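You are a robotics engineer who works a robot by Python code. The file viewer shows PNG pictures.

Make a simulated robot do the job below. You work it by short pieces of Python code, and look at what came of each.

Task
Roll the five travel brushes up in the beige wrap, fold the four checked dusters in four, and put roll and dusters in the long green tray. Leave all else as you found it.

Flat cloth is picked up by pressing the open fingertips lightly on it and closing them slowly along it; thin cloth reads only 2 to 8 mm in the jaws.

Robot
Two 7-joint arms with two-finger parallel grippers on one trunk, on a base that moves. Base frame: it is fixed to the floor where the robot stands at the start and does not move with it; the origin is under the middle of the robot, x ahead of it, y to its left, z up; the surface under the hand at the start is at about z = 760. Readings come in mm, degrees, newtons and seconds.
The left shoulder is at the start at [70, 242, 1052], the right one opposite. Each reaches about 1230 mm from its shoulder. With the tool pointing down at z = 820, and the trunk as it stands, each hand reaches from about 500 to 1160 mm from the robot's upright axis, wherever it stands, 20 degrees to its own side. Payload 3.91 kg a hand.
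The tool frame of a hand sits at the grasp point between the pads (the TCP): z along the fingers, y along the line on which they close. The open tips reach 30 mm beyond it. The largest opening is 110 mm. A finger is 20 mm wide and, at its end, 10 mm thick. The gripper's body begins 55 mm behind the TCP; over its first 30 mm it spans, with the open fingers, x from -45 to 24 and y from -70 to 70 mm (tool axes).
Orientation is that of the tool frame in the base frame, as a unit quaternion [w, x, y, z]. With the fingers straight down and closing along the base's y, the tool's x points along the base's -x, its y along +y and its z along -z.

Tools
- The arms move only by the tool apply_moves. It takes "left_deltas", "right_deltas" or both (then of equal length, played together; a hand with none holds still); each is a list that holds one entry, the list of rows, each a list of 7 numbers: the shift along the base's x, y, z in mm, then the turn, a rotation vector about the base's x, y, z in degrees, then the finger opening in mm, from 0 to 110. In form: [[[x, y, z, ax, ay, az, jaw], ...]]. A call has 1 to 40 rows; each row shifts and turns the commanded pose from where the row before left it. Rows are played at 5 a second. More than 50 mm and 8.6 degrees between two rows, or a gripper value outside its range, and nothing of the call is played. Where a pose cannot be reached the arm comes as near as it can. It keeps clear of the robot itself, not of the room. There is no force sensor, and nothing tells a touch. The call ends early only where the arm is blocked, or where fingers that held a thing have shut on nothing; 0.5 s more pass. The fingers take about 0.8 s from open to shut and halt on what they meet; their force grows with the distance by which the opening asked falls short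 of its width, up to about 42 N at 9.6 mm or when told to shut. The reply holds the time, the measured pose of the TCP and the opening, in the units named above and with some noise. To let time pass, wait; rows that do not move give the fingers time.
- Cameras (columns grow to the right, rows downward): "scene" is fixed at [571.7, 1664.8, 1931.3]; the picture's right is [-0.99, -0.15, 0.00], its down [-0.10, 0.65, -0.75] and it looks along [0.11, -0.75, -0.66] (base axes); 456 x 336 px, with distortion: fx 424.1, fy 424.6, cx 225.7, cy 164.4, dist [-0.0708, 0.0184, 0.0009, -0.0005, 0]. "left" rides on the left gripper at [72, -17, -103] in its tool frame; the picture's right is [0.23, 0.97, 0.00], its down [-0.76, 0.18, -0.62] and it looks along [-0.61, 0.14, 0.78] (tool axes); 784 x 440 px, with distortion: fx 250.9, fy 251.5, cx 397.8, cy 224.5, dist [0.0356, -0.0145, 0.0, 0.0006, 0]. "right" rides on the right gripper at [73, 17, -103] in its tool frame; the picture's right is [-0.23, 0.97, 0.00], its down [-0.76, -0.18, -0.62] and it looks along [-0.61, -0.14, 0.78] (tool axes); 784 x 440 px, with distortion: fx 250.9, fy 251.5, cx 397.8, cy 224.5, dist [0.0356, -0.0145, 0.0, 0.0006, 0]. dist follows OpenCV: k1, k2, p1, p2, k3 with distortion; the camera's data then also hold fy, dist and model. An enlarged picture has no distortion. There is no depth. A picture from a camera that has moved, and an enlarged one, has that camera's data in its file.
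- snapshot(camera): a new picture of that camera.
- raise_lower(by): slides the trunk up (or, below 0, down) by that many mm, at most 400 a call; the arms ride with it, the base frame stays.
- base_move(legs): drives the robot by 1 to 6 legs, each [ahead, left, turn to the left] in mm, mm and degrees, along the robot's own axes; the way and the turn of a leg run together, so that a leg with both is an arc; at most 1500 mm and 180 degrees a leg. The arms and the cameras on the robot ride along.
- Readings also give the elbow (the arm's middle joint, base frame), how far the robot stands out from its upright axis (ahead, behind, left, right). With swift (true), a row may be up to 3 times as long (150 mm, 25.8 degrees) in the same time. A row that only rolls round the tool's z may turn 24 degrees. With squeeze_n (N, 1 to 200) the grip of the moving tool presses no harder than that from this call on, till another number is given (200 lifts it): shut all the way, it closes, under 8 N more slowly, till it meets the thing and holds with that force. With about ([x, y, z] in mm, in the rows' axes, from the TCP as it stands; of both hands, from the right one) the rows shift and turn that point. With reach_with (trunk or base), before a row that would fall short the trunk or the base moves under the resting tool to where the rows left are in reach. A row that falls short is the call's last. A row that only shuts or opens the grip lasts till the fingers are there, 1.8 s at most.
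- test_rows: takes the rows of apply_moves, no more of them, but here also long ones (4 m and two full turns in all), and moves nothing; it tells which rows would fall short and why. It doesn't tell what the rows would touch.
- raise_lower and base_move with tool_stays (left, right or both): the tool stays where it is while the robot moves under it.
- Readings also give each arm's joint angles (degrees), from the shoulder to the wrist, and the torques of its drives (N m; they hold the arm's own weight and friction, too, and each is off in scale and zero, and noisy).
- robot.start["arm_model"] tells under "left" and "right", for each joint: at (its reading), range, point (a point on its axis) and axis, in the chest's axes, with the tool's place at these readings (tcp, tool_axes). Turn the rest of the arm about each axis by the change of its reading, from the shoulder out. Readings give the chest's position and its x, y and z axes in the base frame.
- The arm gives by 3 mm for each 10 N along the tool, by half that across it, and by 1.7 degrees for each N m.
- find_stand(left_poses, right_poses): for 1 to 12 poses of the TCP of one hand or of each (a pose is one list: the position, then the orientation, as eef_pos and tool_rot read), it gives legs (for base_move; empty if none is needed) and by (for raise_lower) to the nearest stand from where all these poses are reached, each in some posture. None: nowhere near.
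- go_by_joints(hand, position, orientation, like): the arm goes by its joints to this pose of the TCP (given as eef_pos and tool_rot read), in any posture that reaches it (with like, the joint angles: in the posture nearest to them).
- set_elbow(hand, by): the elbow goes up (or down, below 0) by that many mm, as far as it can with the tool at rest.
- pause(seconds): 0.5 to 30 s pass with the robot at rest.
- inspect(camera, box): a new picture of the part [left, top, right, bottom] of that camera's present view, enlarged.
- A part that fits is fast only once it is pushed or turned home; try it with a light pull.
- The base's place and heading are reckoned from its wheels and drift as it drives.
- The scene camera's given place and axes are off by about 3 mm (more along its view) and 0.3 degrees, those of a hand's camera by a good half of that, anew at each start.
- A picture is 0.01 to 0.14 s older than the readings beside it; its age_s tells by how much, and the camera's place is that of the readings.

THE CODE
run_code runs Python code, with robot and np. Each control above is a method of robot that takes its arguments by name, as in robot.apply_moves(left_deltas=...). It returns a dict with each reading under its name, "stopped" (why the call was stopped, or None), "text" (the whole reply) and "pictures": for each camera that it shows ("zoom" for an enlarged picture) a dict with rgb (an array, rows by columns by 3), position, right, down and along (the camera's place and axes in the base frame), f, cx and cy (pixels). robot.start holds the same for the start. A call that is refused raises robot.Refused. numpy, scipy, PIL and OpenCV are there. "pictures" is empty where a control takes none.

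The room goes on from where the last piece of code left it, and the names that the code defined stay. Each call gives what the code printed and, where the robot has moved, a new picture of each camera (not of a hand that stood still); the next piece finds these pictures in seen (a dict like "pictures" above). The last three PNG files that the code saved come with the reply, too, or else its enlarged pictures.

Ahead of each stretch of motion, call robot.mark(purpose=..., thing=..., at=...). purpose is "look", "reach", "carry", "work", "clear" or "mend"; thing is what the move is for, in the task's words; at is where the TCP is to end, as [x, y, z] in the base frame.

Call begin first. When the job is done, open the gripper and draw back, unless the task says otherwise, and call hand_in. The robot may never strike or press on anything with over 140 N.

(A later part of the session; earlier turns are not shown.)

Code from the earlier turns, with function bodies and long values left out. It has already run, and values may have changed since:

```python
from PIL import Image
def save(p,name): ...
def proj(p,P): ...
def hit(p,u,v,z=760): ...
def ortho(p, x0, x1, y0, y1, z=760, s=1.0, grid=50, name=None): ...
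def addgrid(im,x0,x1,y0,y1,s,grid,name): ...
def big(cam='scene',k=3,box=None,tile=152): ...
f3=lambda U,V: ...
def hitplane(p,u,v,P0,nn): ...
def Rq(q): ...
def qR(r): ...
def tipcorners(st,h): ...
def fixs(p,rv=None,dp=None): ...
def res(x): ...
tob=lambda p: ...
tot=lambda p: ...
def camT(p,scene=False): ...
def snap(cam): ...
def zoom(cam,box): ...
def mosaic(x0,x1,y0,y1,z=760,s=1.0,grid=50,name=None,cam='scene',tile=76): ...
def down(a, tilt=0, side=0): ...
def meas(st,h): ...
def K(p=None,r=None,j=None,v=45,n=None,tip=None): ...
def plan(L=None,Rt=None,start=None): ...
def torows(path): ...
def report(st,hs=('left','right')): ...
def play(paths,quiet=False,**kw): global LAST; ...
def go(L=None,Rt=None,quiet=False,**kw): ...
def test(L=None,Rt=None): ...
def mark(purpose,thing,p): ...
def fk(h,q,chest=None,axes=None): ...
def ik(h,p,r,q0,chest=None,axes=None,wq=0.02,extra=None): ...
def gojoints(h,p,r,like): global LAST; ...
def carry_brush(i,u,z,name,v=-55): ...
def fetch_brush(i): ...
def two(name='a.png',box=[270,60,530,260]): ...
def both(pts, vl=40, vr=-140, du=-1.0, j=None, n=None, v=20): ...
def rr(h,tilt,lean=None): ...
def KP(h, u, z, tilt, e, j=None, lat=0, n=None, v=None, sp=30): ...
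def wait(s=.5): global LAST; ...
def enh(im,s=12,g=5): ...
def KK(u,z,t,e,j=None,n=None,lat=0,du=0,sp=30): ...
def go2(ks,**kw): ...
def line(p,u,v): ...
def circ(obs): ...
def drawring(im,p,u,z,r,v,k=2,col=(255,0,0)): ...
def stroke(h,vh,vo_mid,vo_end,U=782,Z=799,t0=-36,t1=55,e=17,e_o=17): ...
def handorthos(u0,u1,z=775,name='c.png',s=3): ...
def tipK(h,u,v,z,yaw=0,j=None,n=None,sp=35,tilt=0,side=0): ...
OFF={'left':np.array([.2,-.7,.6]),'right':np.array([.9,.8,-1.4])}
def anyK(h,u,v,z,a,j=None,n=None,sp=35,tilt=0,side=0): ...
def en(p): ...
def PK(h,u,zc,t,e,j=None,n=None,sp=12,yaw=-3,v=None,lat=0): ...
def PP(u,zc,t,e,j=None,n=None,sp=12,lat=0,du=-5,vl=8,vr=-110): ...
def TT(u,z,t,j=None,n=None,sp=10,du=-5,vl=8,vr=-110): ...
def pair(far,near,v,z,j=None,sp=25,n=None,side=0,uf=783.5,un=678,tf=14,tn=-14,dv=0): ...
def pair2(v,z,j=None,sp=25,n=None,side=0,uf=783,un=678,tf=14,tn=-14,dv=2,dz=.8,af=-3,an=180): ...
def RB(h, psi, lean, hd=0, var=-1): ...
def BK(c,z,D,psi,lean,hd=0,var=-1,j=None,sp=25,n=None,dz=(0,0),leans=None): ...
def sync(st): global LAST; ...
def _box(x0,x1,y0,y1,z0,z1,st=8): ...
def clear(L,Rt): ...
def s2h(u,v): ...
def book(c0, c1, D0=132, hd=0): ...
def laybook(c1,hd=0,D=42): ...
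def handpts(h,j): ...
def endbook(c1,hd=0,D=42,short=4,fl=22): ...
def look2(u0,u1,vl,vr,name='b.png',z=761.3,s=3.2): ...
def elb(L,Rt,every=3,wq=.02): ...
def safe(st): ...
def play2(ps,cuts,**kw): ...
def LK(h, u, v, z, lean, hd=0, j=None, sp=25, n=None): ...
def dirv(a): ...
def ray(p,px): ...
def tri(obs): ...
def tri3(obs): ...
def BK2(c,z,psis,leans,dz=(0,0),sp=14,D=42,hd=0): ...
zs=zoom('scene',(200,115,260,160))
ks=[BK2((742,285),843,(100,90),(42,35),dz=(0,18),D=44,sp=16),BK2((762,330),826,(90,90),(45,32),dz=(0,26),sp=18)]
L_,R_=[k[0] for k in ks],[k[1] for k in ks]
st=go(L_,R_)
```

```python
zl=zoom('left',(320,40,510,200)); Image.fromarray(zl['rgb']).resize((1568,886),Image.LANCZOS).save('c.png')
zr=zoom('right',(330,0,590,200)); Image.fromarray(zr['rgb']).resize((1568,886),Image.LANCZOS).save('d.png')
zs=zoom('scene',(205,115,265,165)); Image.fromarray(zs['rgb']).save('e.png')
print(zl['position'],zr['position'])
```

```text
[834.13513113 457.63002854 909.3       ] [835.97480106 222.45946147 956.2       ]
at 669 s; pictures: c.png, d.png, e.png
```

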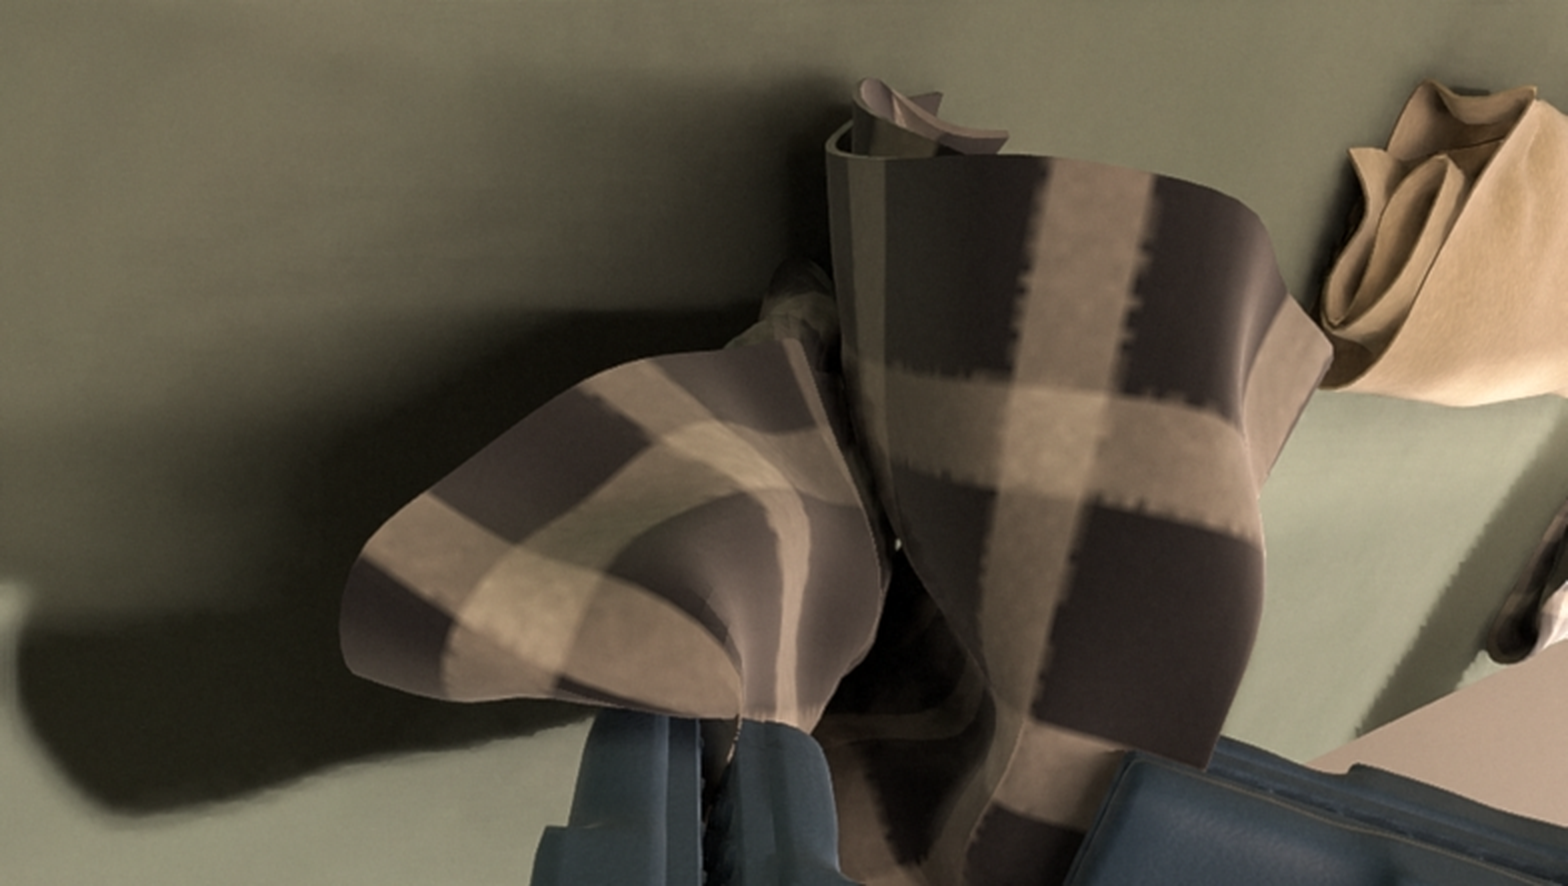

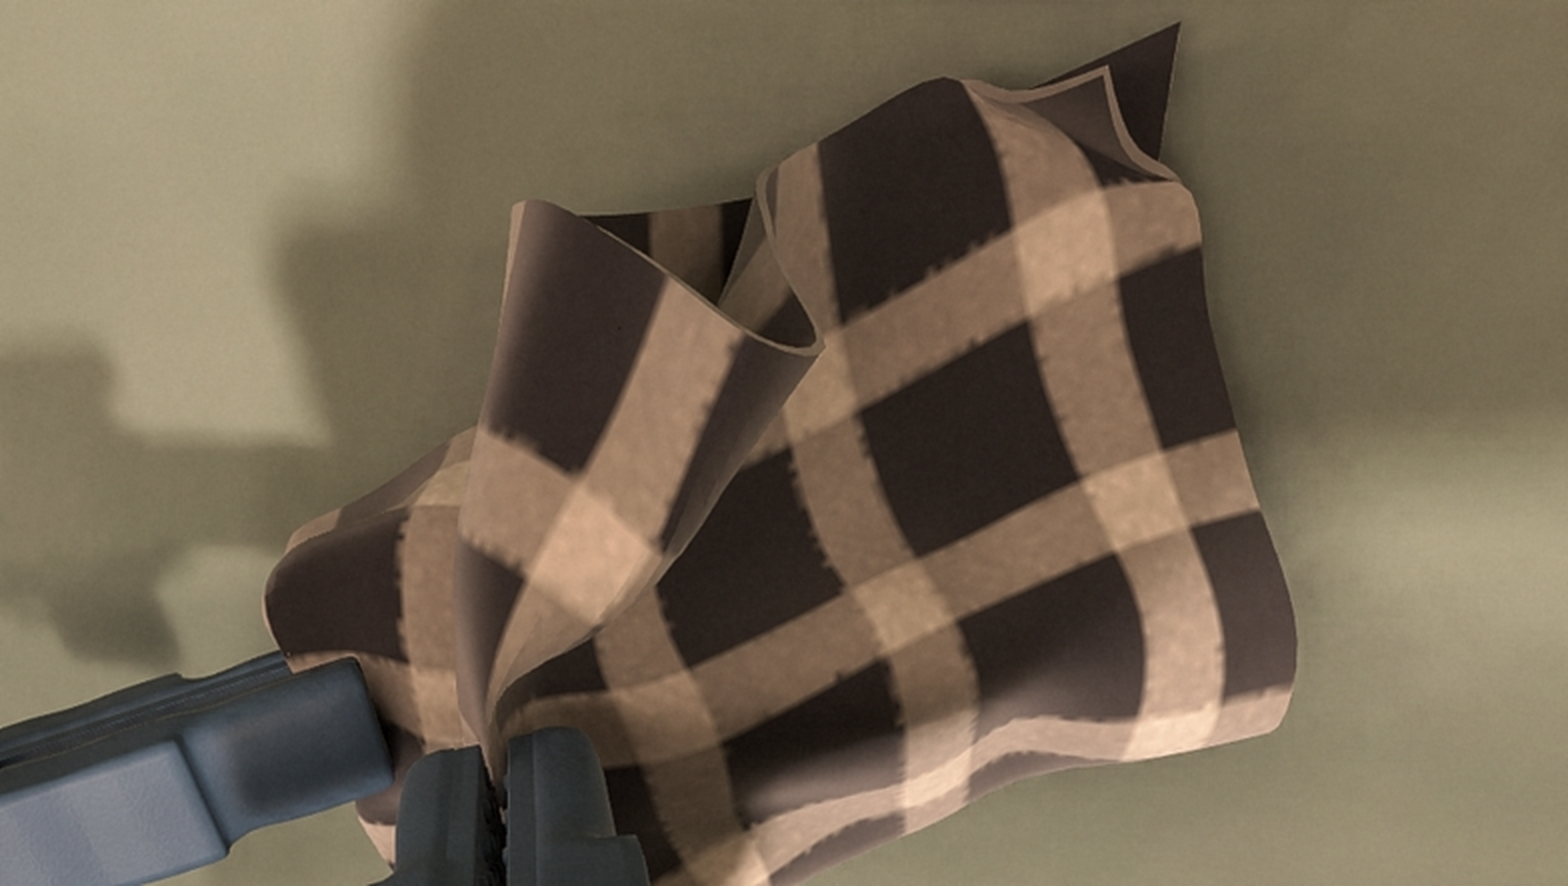

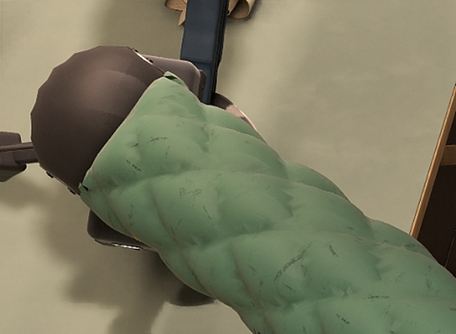

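```python
ks=[BK2((768,322),865,(90,90),(43,38),dz=(0,12),sp=18),BK((778,310),905,72,86,42,0,sp=25),BK((785,305),912,110,47,32,0,sp=25),BK((790,305),912,127,10,10,0,sp=25),BK((790,305),912,130,0,0,0,sp=25)]
L_,R_=[k[0] for k in ks],[k[1] for k in ks]; test(L_,R_); clear(L_,R_); elb(L_,R_,every=6)
mark('mend','black duster',(790,370,942))
st=go(L_,R_); safe(st)
Image.fromarray(zoom('right',(250,0,560,230))['rgb']).save('c.png')
Image.fromarray(zoom('left',(230,0,540,230))['rgb']).save('d.png')
zs=zoom('scene',(195,110,255,160)); Image.fromarray(zs['rgb']).save('e.png')
```

```text
17 every row is in reach
gap [35, 30, 27, 37, 54, 60, 56, 47, 38, 30, 22, 16, 12, 11, 13, 14, 16, 21]
low [819, 833, 852, 877, 898, 901, 903, 904, 905, 906, 907, 907, 908, 909, 909, 910, 911, 912]
left 0 [762. 370. 847.] elbow [ 340.  772. 1004.] wrist [762. 504. 982.] [90, 80, -93, 118, 128, -63, -154] 0.0
left 6 [776. 367. 933.] elbow [ 339.  772. 1024.] wrist [ 741.  479. 1083.] [98, 80, -90, 121, 117, -64, -124] 0.0
left 12 [778. 368. 940.] elbow [ 372.  762. 1043.] wrist [ 719.  408. 1116.] [104, 76, -91, 126, 94, -77, -70] 0.0
left 17 [790. 368. 942.] elbow [ 450.  729. 1072.] wrist [ 791.  368. 1132.] [106, 67, -95, 118, 101, -96, -39] 0.0
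right 0 [763. 292. 878.] elbow [ 747. -299. 1140.] wrist [ 763.  191. 1039.] [105, 10, -102, 105, 101, -45, -87] 0.0
right 6 [777. 243. 933.] elbow [ 722. -358. 1188.] wrist [ 741.  131. 1083.] [111, 17, -103, 112, 88, -41, -59] 0.0
right 12 [778. 238. 940.] elbow [ 704. -283. 1255.] wrist [ 719.  198. 1116.] [119, 9, -106, 108, 94, -62, -19] 0.0
right 17 [791. 239. 942.] elbow [ 715. -245. 1238.] wrist [ 791.  239. 1132.] [116, 5, -105, 96, 116, -76, -5] 0.0
t 673.1 rows 17
left at [789.6 369.5 943.2] err [-0.9  1.7  1. ] rot err [ 0.2  0.1 -0.1] w 2.0 elbow [ 446.  731. 1073.] q [107, 68, -94, 120, 101, -97, -38]
right at [790.1 240.8 941.9] err [-0.6  2.1 -0.3] rot err [ 0.1  0.4 -0.1] w 2.0 elbow [ 706. -246. 1255.] q [118, 5, -106, 97, 117, -74, -5]
at 674 s; pictures: scene, right, left, c.png, d.png, e.png
```

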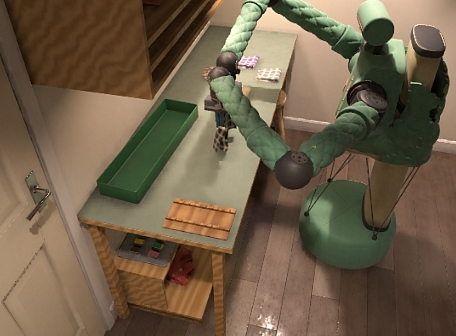

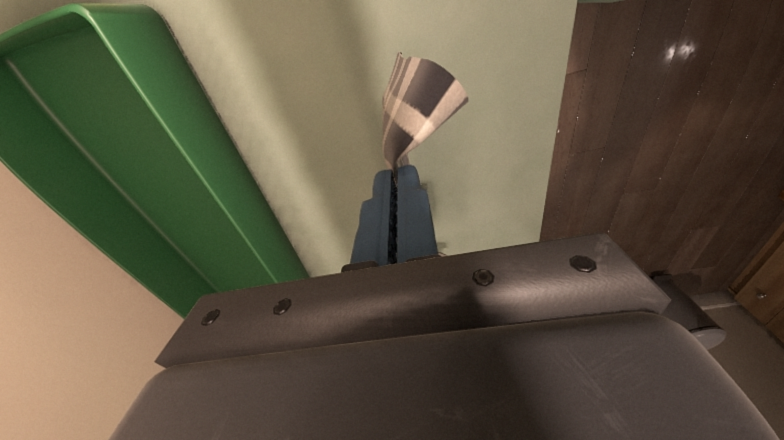

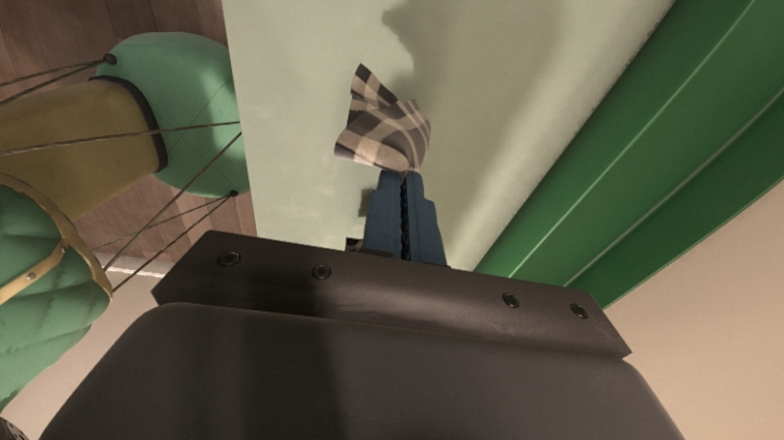

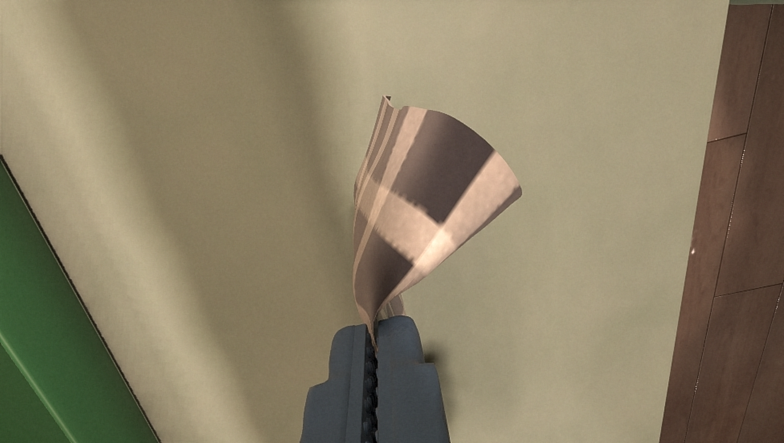

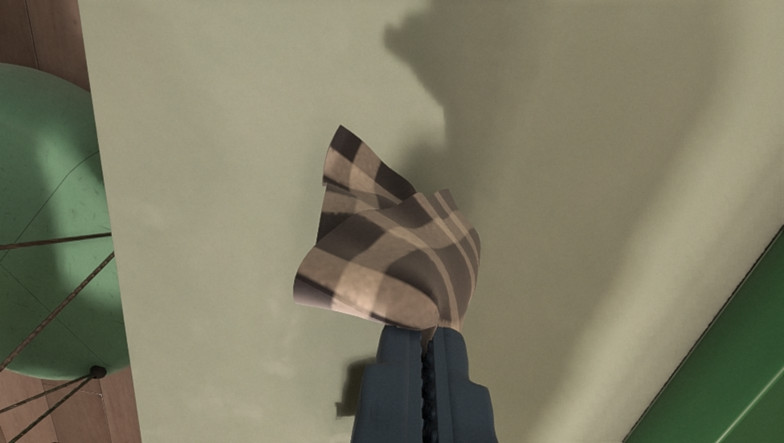

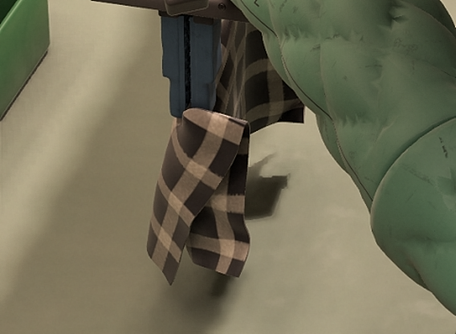

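```python
def laybook_m(c1,D=42):
    c1=np.array(c1,float); tab=[(34,872,3,44,40,16),(72,847,14,46,35,20),(112,811,30,49,30,20),(140,781,46,52,26,16),(150,773,50,52,25,8)]
    return [BK(c1+np.array([0,-s]),z,D,90,0,0,dz=(dz,0),leans=(b,a),sp=sp) for s,z,dz,a,b,sp in tab]
def endbook_m(c1,D=42,short=4,fl=22):
    e=np.array(c1,float)+np.array([0,-150-D/2])
    def kk(h,s,z,ln,**kw): return K(tip=np.array([e[0],e[1]-s,z])+OFF[h],r=RB(h,90,ln,0),**kw)
    Rr=[kk('right',3,777,52,j=12,n=2),kk('right',34,800,50,j=16,v=18),kk('right',130,838,38,j=24,v=35),kk('right',205,850,28,j=30,v=35)]
    Ll=[K(),K(),kk('left',-24,806,4,v=12),kk('left',-short,773,-fl,v=10)]
    return Ll,Rr,kk
c1=np.array([850.,445.])
bk=[BK((815,360),910,127,12,14,0,sp=25),BK((842,425),900,112,47,32,0,sp=25),BK(c1,894,72,86,40,0,sp=25),BK(c1,889,44,90,40,0,sp=14)]
ks=bk+laybook_m(c1); A_,B_,kk=endbook_m(c1)
L_=[k[0] for k in ks]+A_; R_=[k[1] for k in ks]+B_
test(L_,R_); clear(L_,R_); elb(L_,R_,every=6)
```

```text
38 every row is in reach
gap [21, 17, 17, 16, 16, 18, 22, 26, 29, 34, 41, 50, 59, 54, 30, 22, 24, 26, 26, 28, 31, 34, 38, 43, 47, 48, 50, 48, 45, 44, 53, 72, 85, 85, 82, 82, 82, 77, 58]
low [912, 910, 908, 907, 904, 901, 898, 896, 894, 893, 892, 891, 889, 888, 883, 877, 870, 861, 851, 839, 826, 813, 800, 787, 776, 769, 765, 764, 765, 771, 784, 797, 812, 806, 800, 791, 782, 774, 769]
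left 0 [790. 368. 942.] elbow [ 450.  730. 1070.] wrist [ 791.  368. 1132.] [106, 67, -94, 118, 100, -96, -39] 0.0
left 6 [825. 478. 930.] elbow [ 328.  774. 1029.] wrist [ 759.  529. 1101.] [102, 82, -92, 116, 98, -72, -91] 0.0
left 12 [847. 498. 920.] elbow [ 350.  769. 1021.] wrist [ 824.  613. 1068.] [97, 79, -91, 102, 125, -74, -149] 0.0
left 18 [850. 426. 891.] elbow [ 399.  755. 1020.] wrist [ 850.  540. 1043.] [95, 74, -92, 104, 125, -75, -154] 0.0
left 24 [850. 341. 856.] elbow [ 454.  732. 1027.] wrist [ 850.  426. 1025.] [96, 68, -95, 110, 113, -72, -141] 0.0
left 30 [850. 326. 850.] elbow [ 465.  726. 1029.] wrist [ 850.  407. 1023.] [96, 66, -95, 111, 111, -72, -139] 0.0
left 36 [850. 275. 814.] elbow [ 574.  649. 1071.] wrist [ 850.  238. 1000.] [102, 52, -105, 114, 89, -91, -119] 0.0
left 38 [850. 265. 801.] elbow [ 605.  617. 1081.] wrist [850. 193. 977.] [103, 47, -109, 114, 85, -98, -115] 0.0
right 0 [791. 239. 942.] elbow [ 710. -241. 1249.] wrist [ 791.  239. 1132.] [118, 4, -107, 96, 117, -75, -6] 0.0
right 6 [825. 340. 930.] elbow [ 712. -190. 1241.] wrist [ 759.  289. 1101.] [117, -1, -107, 95, 93, -57, -26] 0.0
right 12 [847. 380. 920.] elbow [ 753. -227. 1131.] wrist [ 824.  264. 1068.] [104, 3, -99, 90, 97, -44, -79] 0.0
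right 18 [851. 345. 879.] elbow [ 765. -282. 1049.] wrist [ 851.  210. 1013.] [95, 9, -95, 93, 101, -41, -99] 0.0
right 24 [851. 263. 803.] elbow [ 751. -373.  983.] wrist [851. 114. 921.] [88, 19, -97, 100, 97, -32, -104] 0.0
right 30 [851. 220. 817.] elbow [ 741. -411.  993.] wrist [851.  74. 938.] [89, 23, -96, 103, 99, -35, -105] 0.0
right 36 [851.  75. 873.] elbow [ 697. -501. 1077.] wrist [ 851.  -26. 1034.] [99, 33, -98, 109, 105, -54, -107] 0.0
right 38 [851.  54. 877.] elbow [ 691. -508. 1090.] wrist [ 851.  -36. 1044.] [101, 34, -99, 110, 106, -57, -107] 0.0
at 674 s; pictures: scene
```

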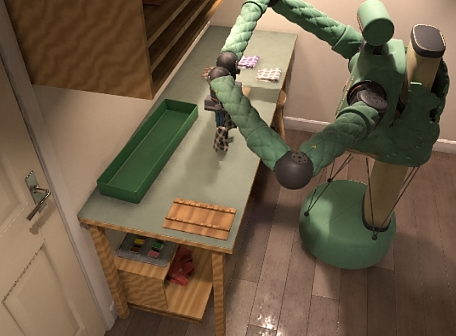

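```python
mark('work','black duster',(850,486,912))
st=go2(bk); safe(st)
Image.fromarray(zoom('right',(250,0,560,230))['rgb']).save('c.png')
Image.fromarray(zoom('left',(230,0,540,230))['rgb']).save('d.png')
```

```text
t 677.4 rows 15
left at [849.7 486.8 912.4] err [-0.8  2.7  0.2] rot err [-0.   0.2 -0. ] w 2.0 elbow [ 369.  764. 1022.] q [96, 77, -90, 101, 129, -80, -159]
right at [850.5 403.4 911.5] err [-0.2  1.  -0.7] rot err [-0.1  0.1 -0.2] w 2.0 elbow [ 759. -218. 1095.] q [100, 2, -95, 87, 104, -46, -97]
at 678 s; pictures: scene, right, left, c.png, d.png
```

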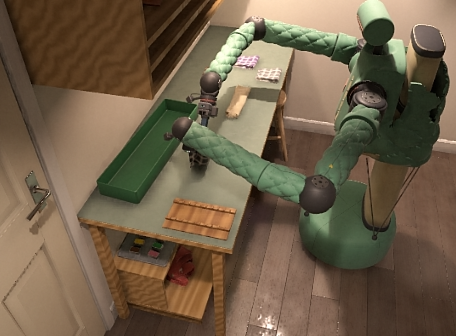

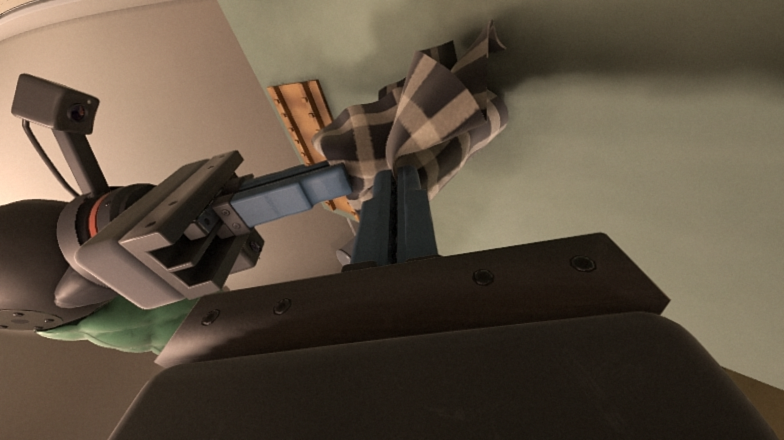

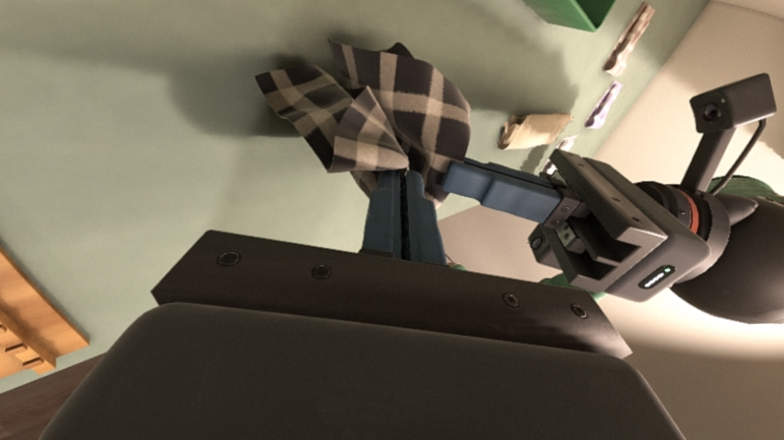

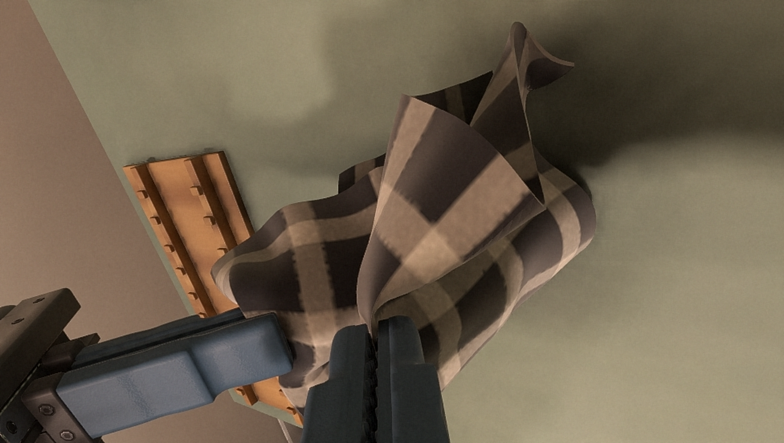

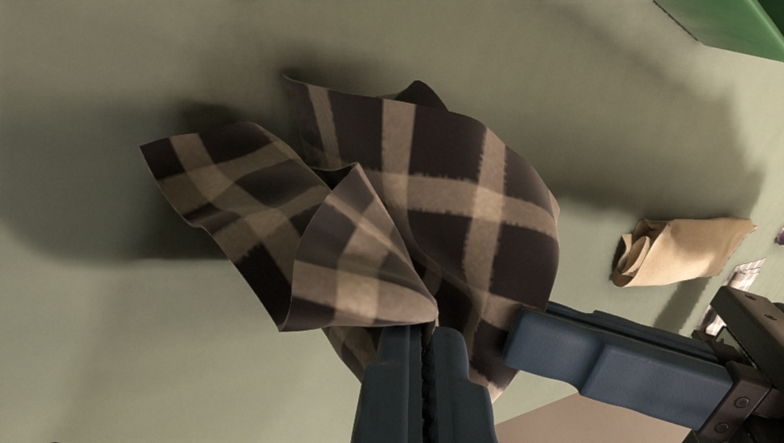

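```python
lb=laybook_m(c1)
mark('work','black duster',(850,290,830))
st=go2(lb[:3]); safe(st)
Image.fromarray(zoom('right',(250,0,560,230))['rgb']).save('c.png')
Image.fromarray(zoom('left',(180,0,520,230))['rgb']).save('d.png')
```

```text
t 679.8 rows 8
left at [849.4 370.3 867.7] err [-1.1  3.5  0.5] rot err [-0.3  0.   0.2] w 2.0 elbow [ 426.  743. 1031.] q [98, 71, -96, 110, 117, -72, -145]
right at [850.  289.8 830.4] err [-0.7  1.7 -0.5] rot err [-0.5  0.  -0.2] w 2.0 elbow [ 756. -346. 1026.] q [93, 16, -98, 100, 98, -34, -99]
at 680 s; pictures: scene, right, left, c.png, d.png
```

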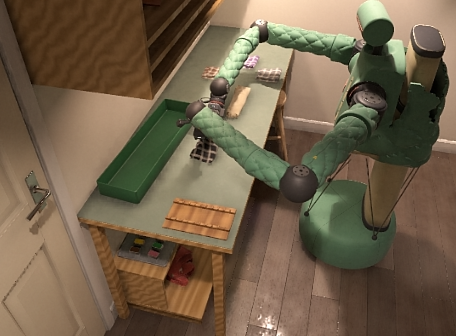

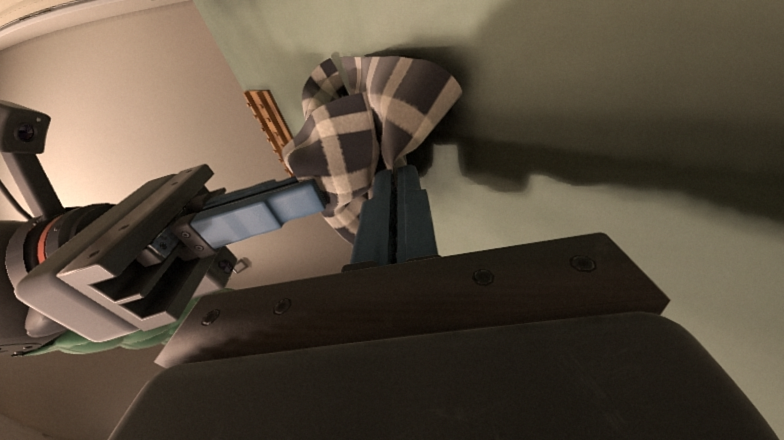

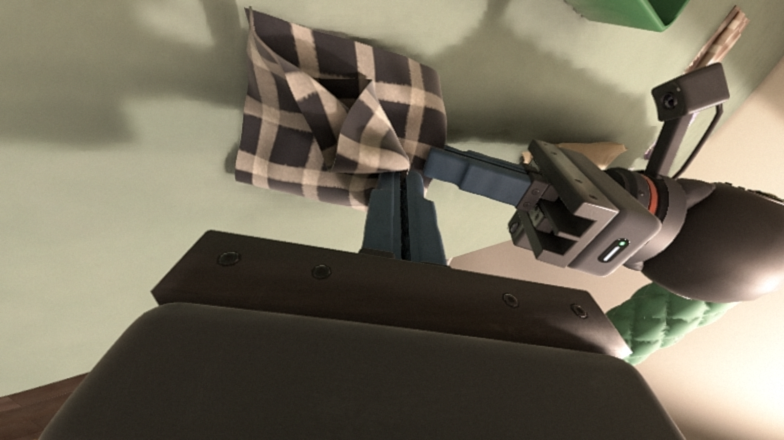

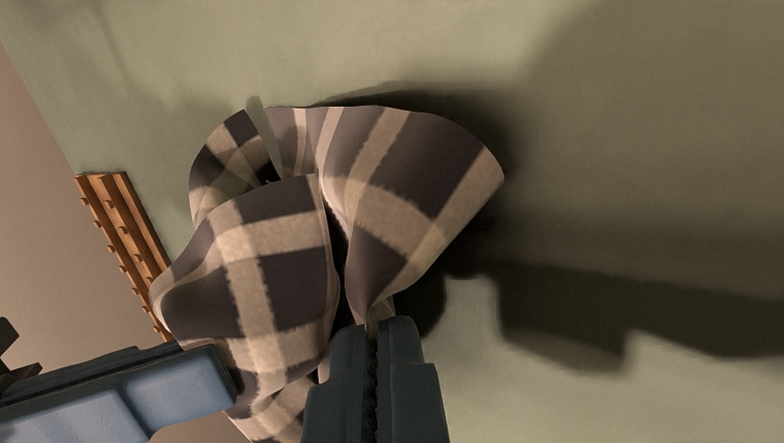

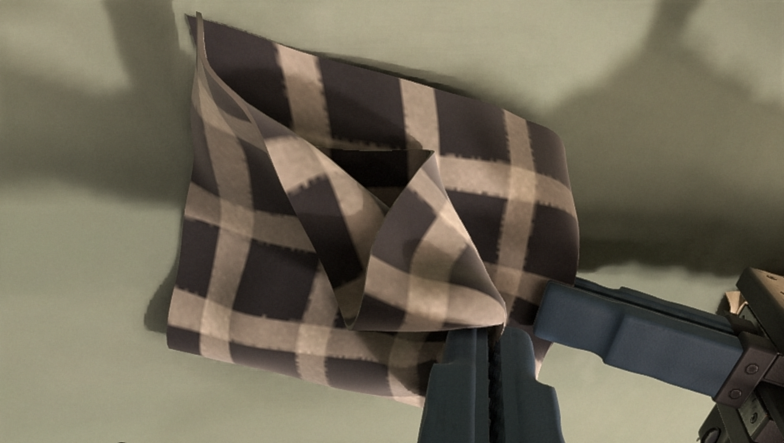

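```python
ks=[BK((842,312),785,42,90,0,0,dz=(44,0),leans=(26,51),sp=12),BK((832,300),773,42,90,0,0,dz=(50,0),leans=(25,52),sp=8)]
mark('work','black duster',(832,255,792))
st=go2(ks); safe(st)
Image.fromarray(zoom('right',(250,0,560,230))['rgb']).save('c.png')
Image.fromarray(zoom('left',(180,0,520,230))['rgb']).save('d.png')
zs=zoom('scene',(180,125,240,175)); Image.fromarray(zs['rgb']).save('e.png')
```

```text
t 681.8 rows 6
left at [831.7 334.  851.1] err [-0.8  2.6  0.7] rot err [-0.2 -0.2 -0.1] w 2.0 elbow [ 442.  737. 1032.] q [98, 69, -97, 114, 111, -72, -138]
right at [832.8 255.  791.6] err [ 0.1  0.9 -0.1] rot err [-0.2  0.2 -0.1] w 2.0 elbow [ 748. -386.  991.] q [89, 20, -98, 104, 94, -30, -99]
at 682 s; pictures: scene, right, left, c.png, d.png, e.png
```

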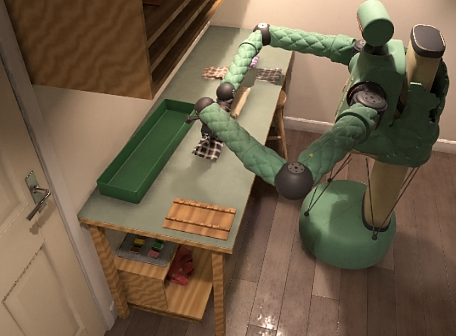

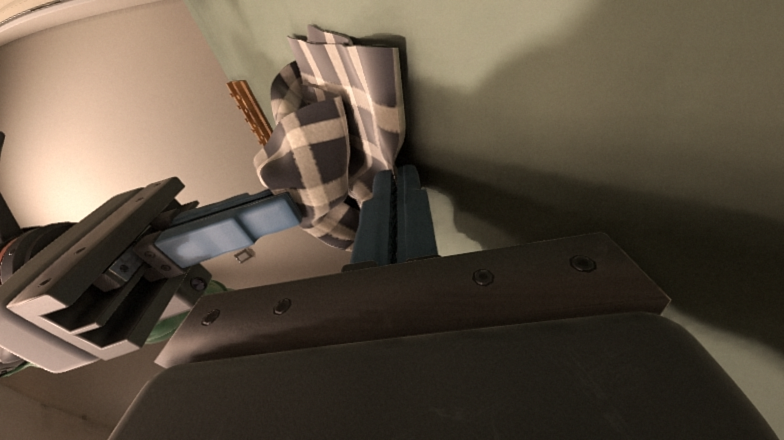

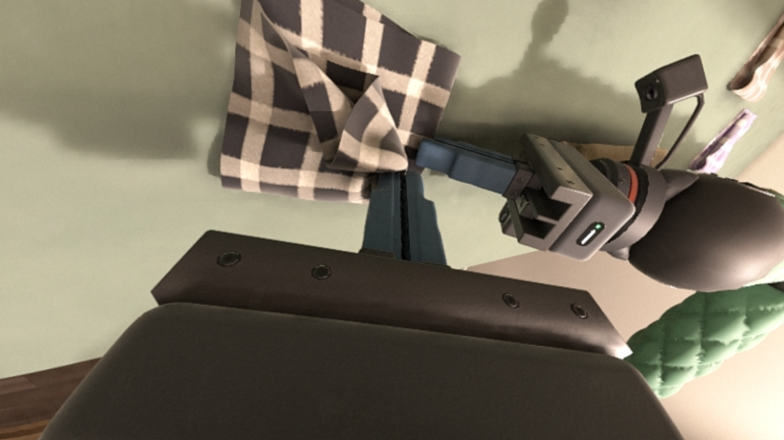

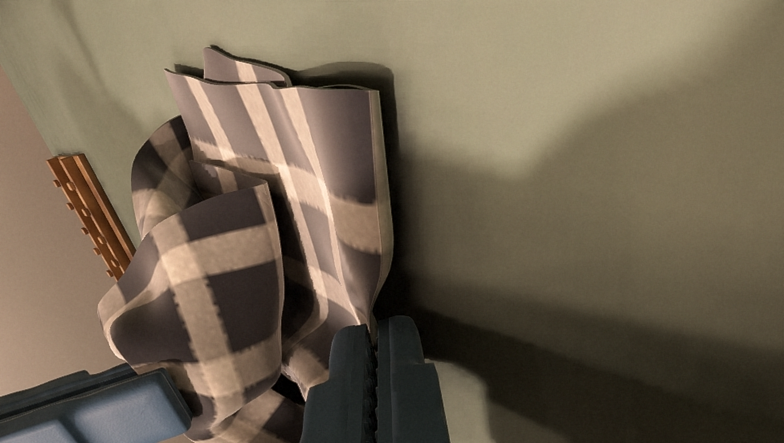

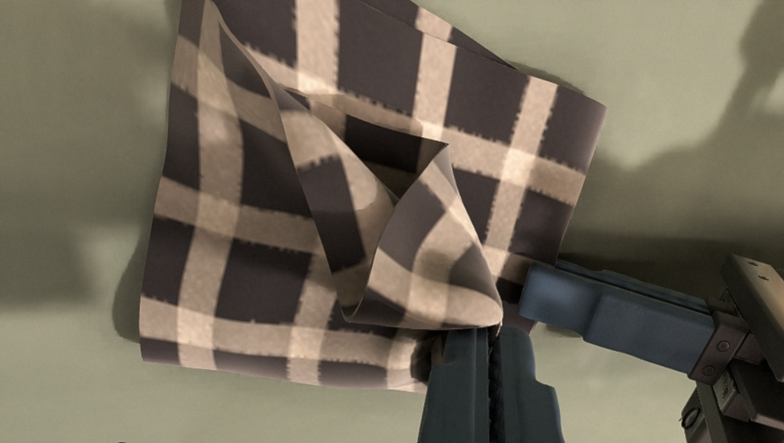

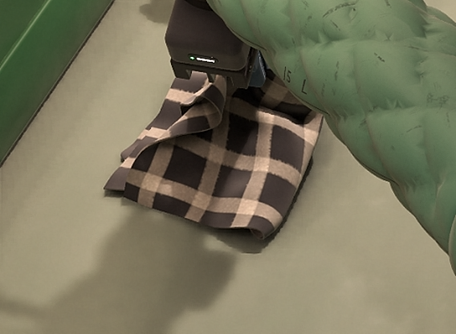

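```python
c1=np.array([832.,450.]); A_,B_,kk=endbook_m(c1)
A_[-1]=kk('left',-6,779,-26,v=10)
test(A_,B_); clear(A_,B_)
mark('work','black duster',(832,272,806))
st=go(A_,B_); safe(st)
Image.fromarray(zoom('left',(200,0,520,250))['rgb']).save('d.png')
zs=zoom('scene',(180,125,240,175)); Image.fromarray(zs['rgb']).resize((912,668),Image.LANCZOS).save('e.png')
Image.fromarray(zoom('right',(130,40,400,240))['rgb']).save('c.png')
```

```text
12 every row is in reach
gap [50, 47, 45, 44, 51, 70, 82, 86, 82, 81, 80, 69, 46]
low [765, 764, 764, 771, 783, 795, 810, 807, 802, 794, 786, 779, 775]
t 684.6 rows 12
left at [832.1 272.3 807.2] err [-0.4  2.7  1. ] rot err [-0.3  0.1  0. ] w 2.0 elbow [ 596.  624. 1090.] q [104, 48, -110, 117, 84, -101, -113]
right at [832.3  59.2 877. ] err [-0.4  0.6  0.3] rot err [-0.3  0.1 -0.1] w 28.9 elbow [ 686. -509. 1108.] q [103, 34, -101, 113, 105, -56, -104]
at 685 s; pictures: scene, right, left, d.png, e.png, c.png
```

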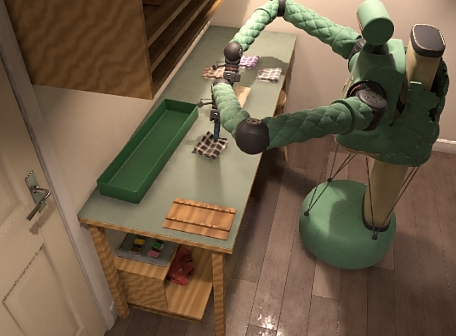

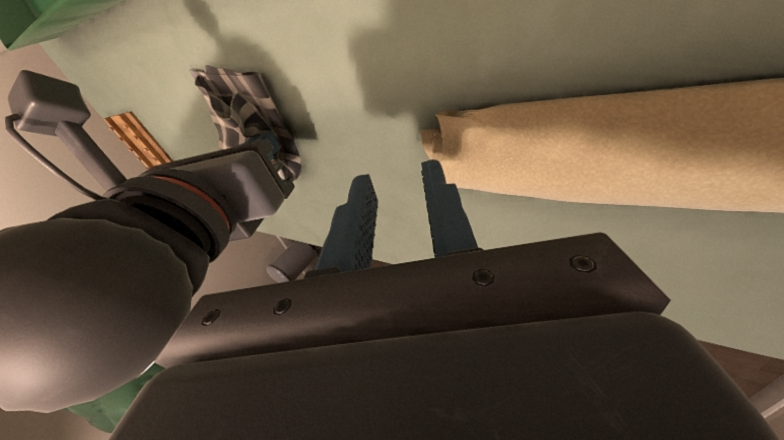

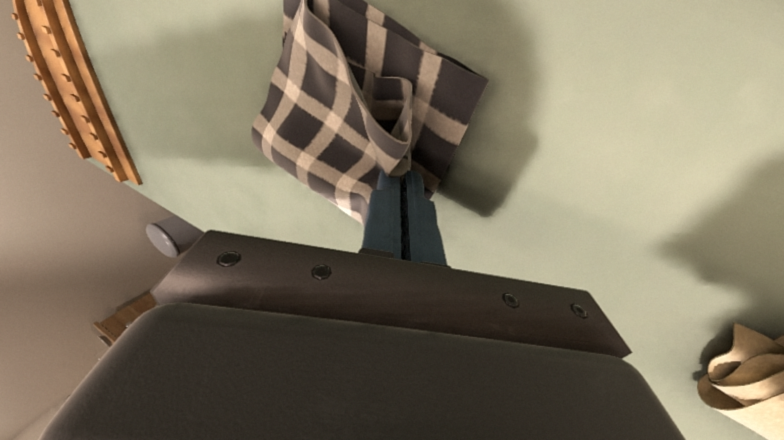

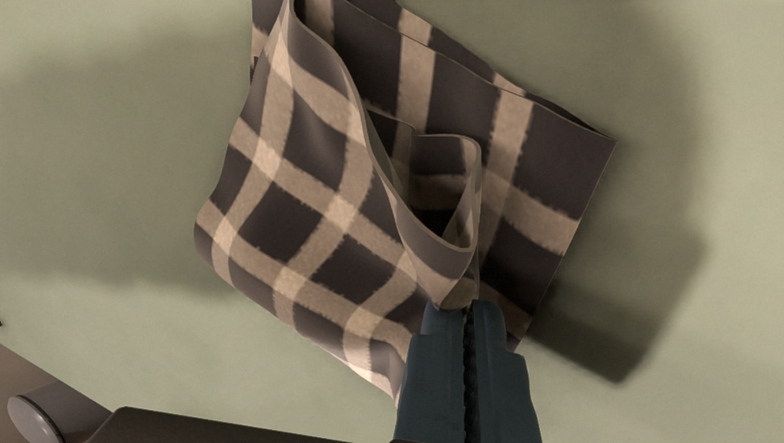

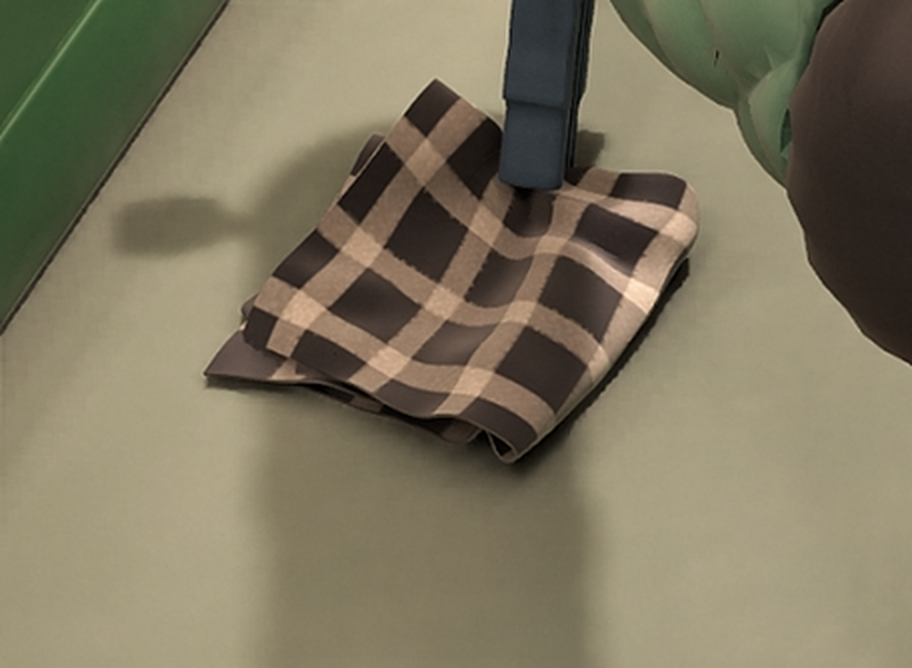

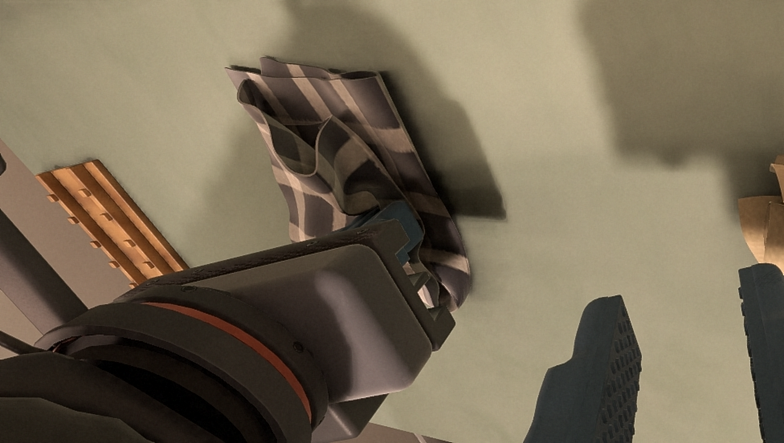

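```python
A_=[K(tip=np.array([833,283,777.])+OFF['left'],r=RB('left',122,-30,0),v=10)]
test(A_,[K()]); clear(A_,[K()])
st=go(A_); safe(st)
Image.fromarray(zoom('left',(200,0,520,250))['rgb']).save('d.png')
zs=zoom('scene',(180,125,240,175)); Image.fromarray(zs['rgb']).resize((912,668),Image.LANCZOS).save('e.png')
Image.fromarray(zoom('right',(150,40,350,200))['rgb']).save('c.png')
```

```text
5 every row is in reach
gap [46, 39, 33, 29, 27, 27]
low [775, 774, 774, 773, 772, 772]
t 686.5 rows 5
left at [825.  270.4 804.2] err [-0.5  2.4  1. ] rot err [-0.2 -0.1 -0.1] w 2.0 elbow [ 580.  637. 1097.] q [106, 50, -113, 125, 70, -95, -138]
at 686 s; pictures: scene, left, d.png, e.png, c.png
```

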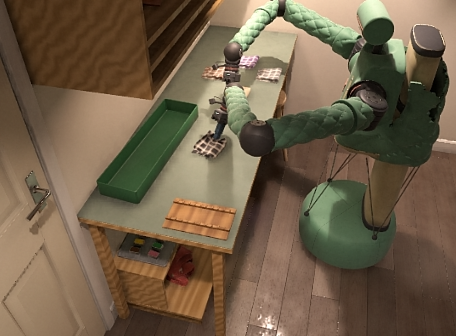

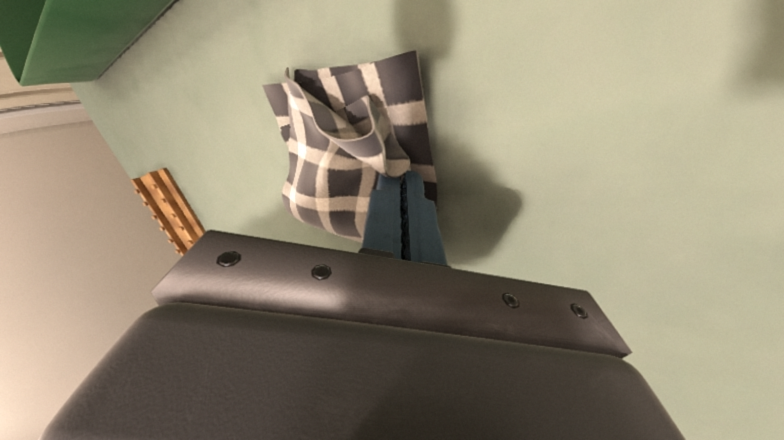

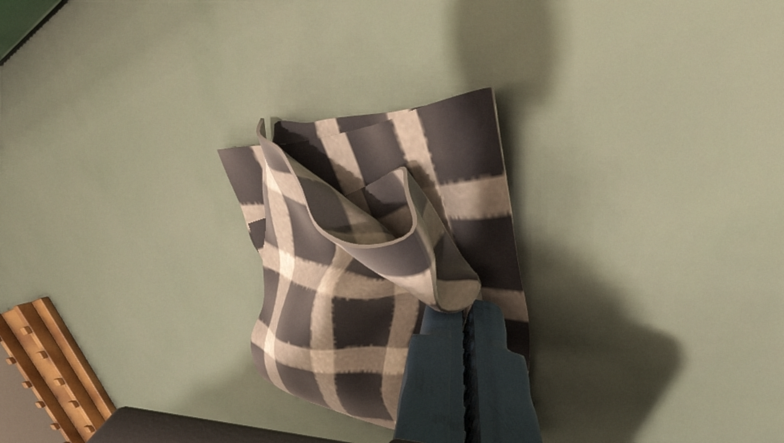

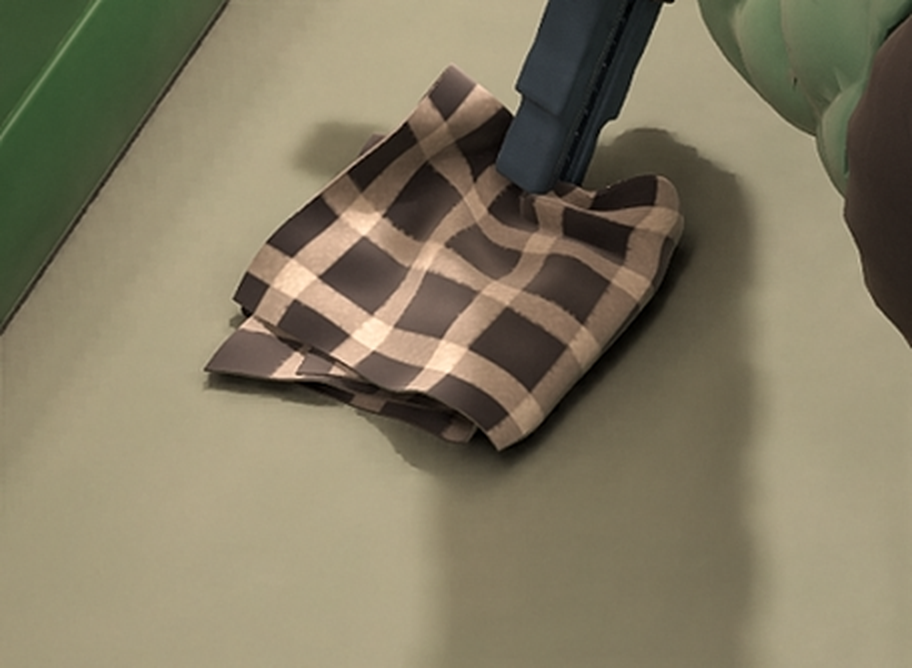

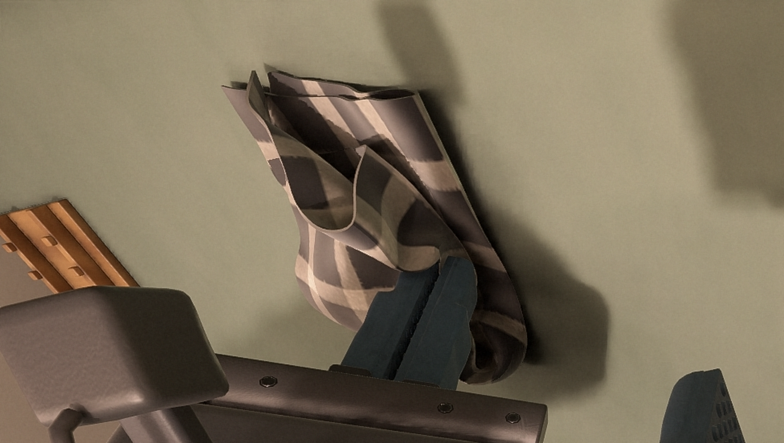

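```python
def lk(u,v,z,psi,ln,**kw): return K(tip=np.array([u,v,z])+OFF['left'],r=RB('left',psi,ln,0),**kw)
A_=[lk(834,281,775,92,-24,v=10),lk(834,280,777,90,-22,j=14,n=2),lk(836,272,806,90,-16,j=20,v=15),lk(850,300,845,90,0,j=30,v=25)]
mark('clear','black duster',(850,300,875))
st=go(A_); safe(st)
Image.fromarray(zoom('left',(200,20,480,250))['rgb']).save('d.png')
zs=zoom('scene',(180,125,240,175)); Image.fromarray(zs['rgb']).resize((912,668),Image.LANCZOS).save('e.png')
Image.fromarray(zoom('right',(150,40,350,200))['rgb']).save('c.png')
```

```text
Traceback (most recent call last):
  File "code218", line 2, in <module>
    A_=[lk(834,281,775,92,-24,v=10),lk(834,280,777,90,-22,j=14,n=2),lk(836,272,806,90,-16,j=20,v=15),lk(850,300,845,90,0,j=30,v=25)]
        ~~^^^^^^^^^^^^^^^^^^^^^^^^^
TypeError: lk() got multiple values for argument 'v'
at 686 s; pictures: none, as the robot has not moved
```

```python
def lk(u_,v_,z,psi,ln,**kw): return K(tip=np.array([u_,v_,z])+OFF['left'],r=RB('left',psi,ln,0),**kw)
A_=[lk(834,281,775,92,-24,v=10),lk(834,280,777,90,-22,j=14,n=2),lk(836,272,806,90,-16,j=20,v=15),lk(850,300,845,90,0,j=30,v=25)]
mark('clear','black duster',(850,300,875))
st=go(A_); safe(st)
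Image.fromarray(zoom('left',(200,20,480,250))['rgb']).save('d.png')
zs=zoom('scene',(180,125,240,175)); Image.fromarray(zs['rgb']).resize((912,668),Image.LANCZOS).save('e.png')
Image.fromarray(zoom('right',(150,40,350,200))['rgb']).save('c.png')
```

```text
t 689.1 rows 11
left at [850.3 300.7 876.2] err [-0.2  2.9  1. ] rot err [-0.2 -0.  -0.2] w 29.6 elbow [ 524.  686. 1076.] q [104, 58, -100, 114, 97, -89, -125]
at 689 s; pictures: scene, left, d.png, e.png, c.png
```

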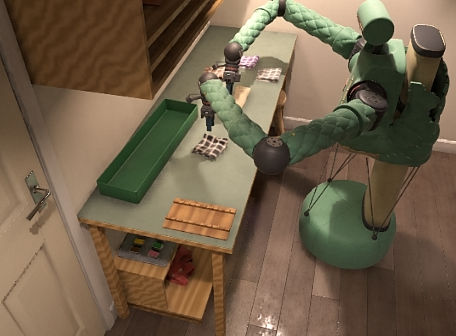

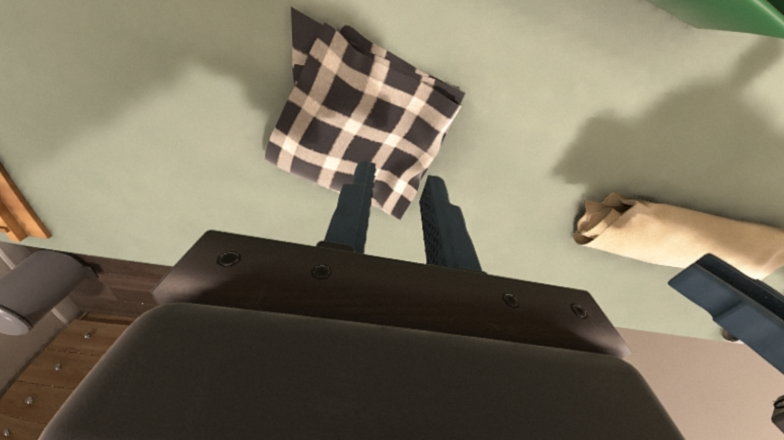

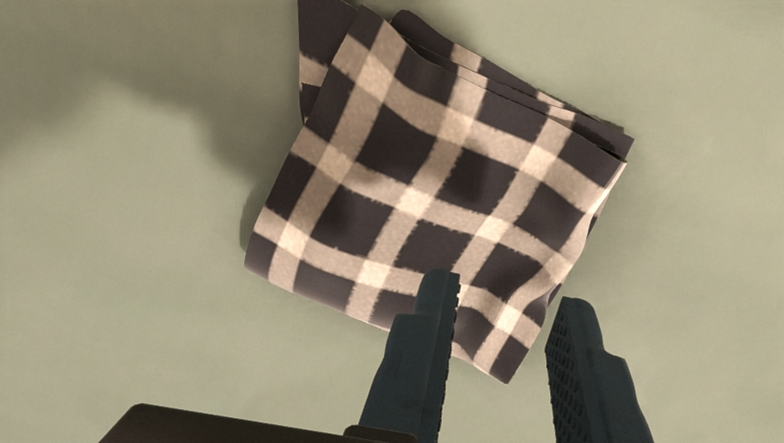

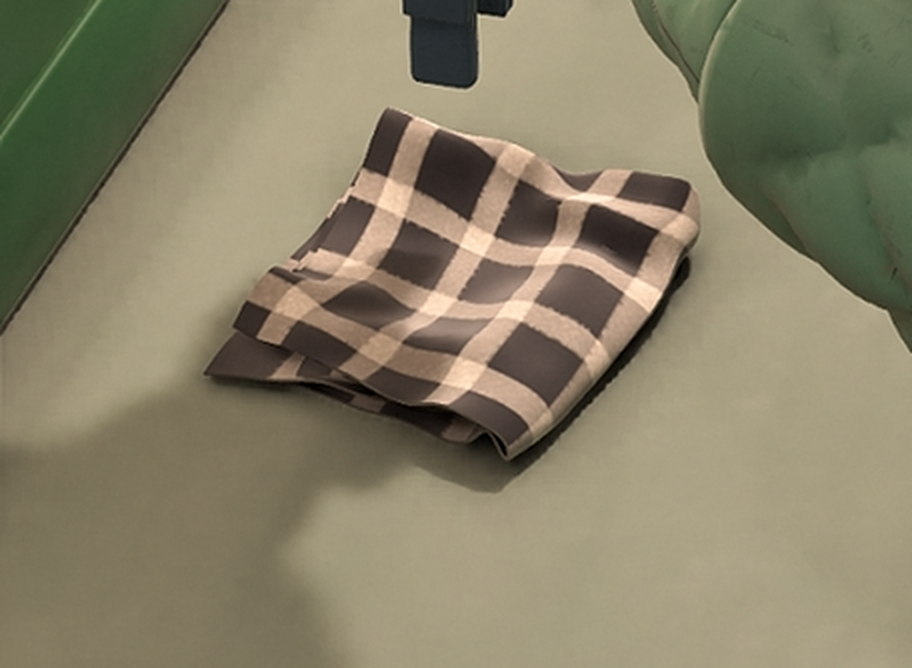

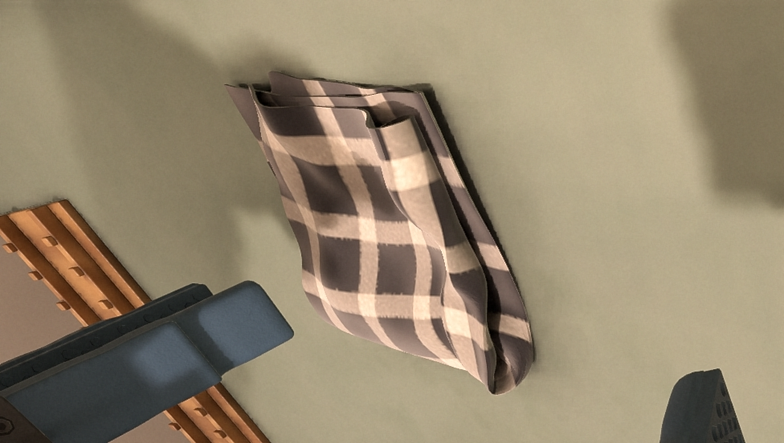

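```python
ortho(snap('left'),740,940,245,455,z=768,s=4,grid=10,name='c.png')
mosaic(620,1230,-580,130,z=766,s=1.7,grid=20,name='d.png')
```

```text
at 689 s; pictures: c.png, d.png
```

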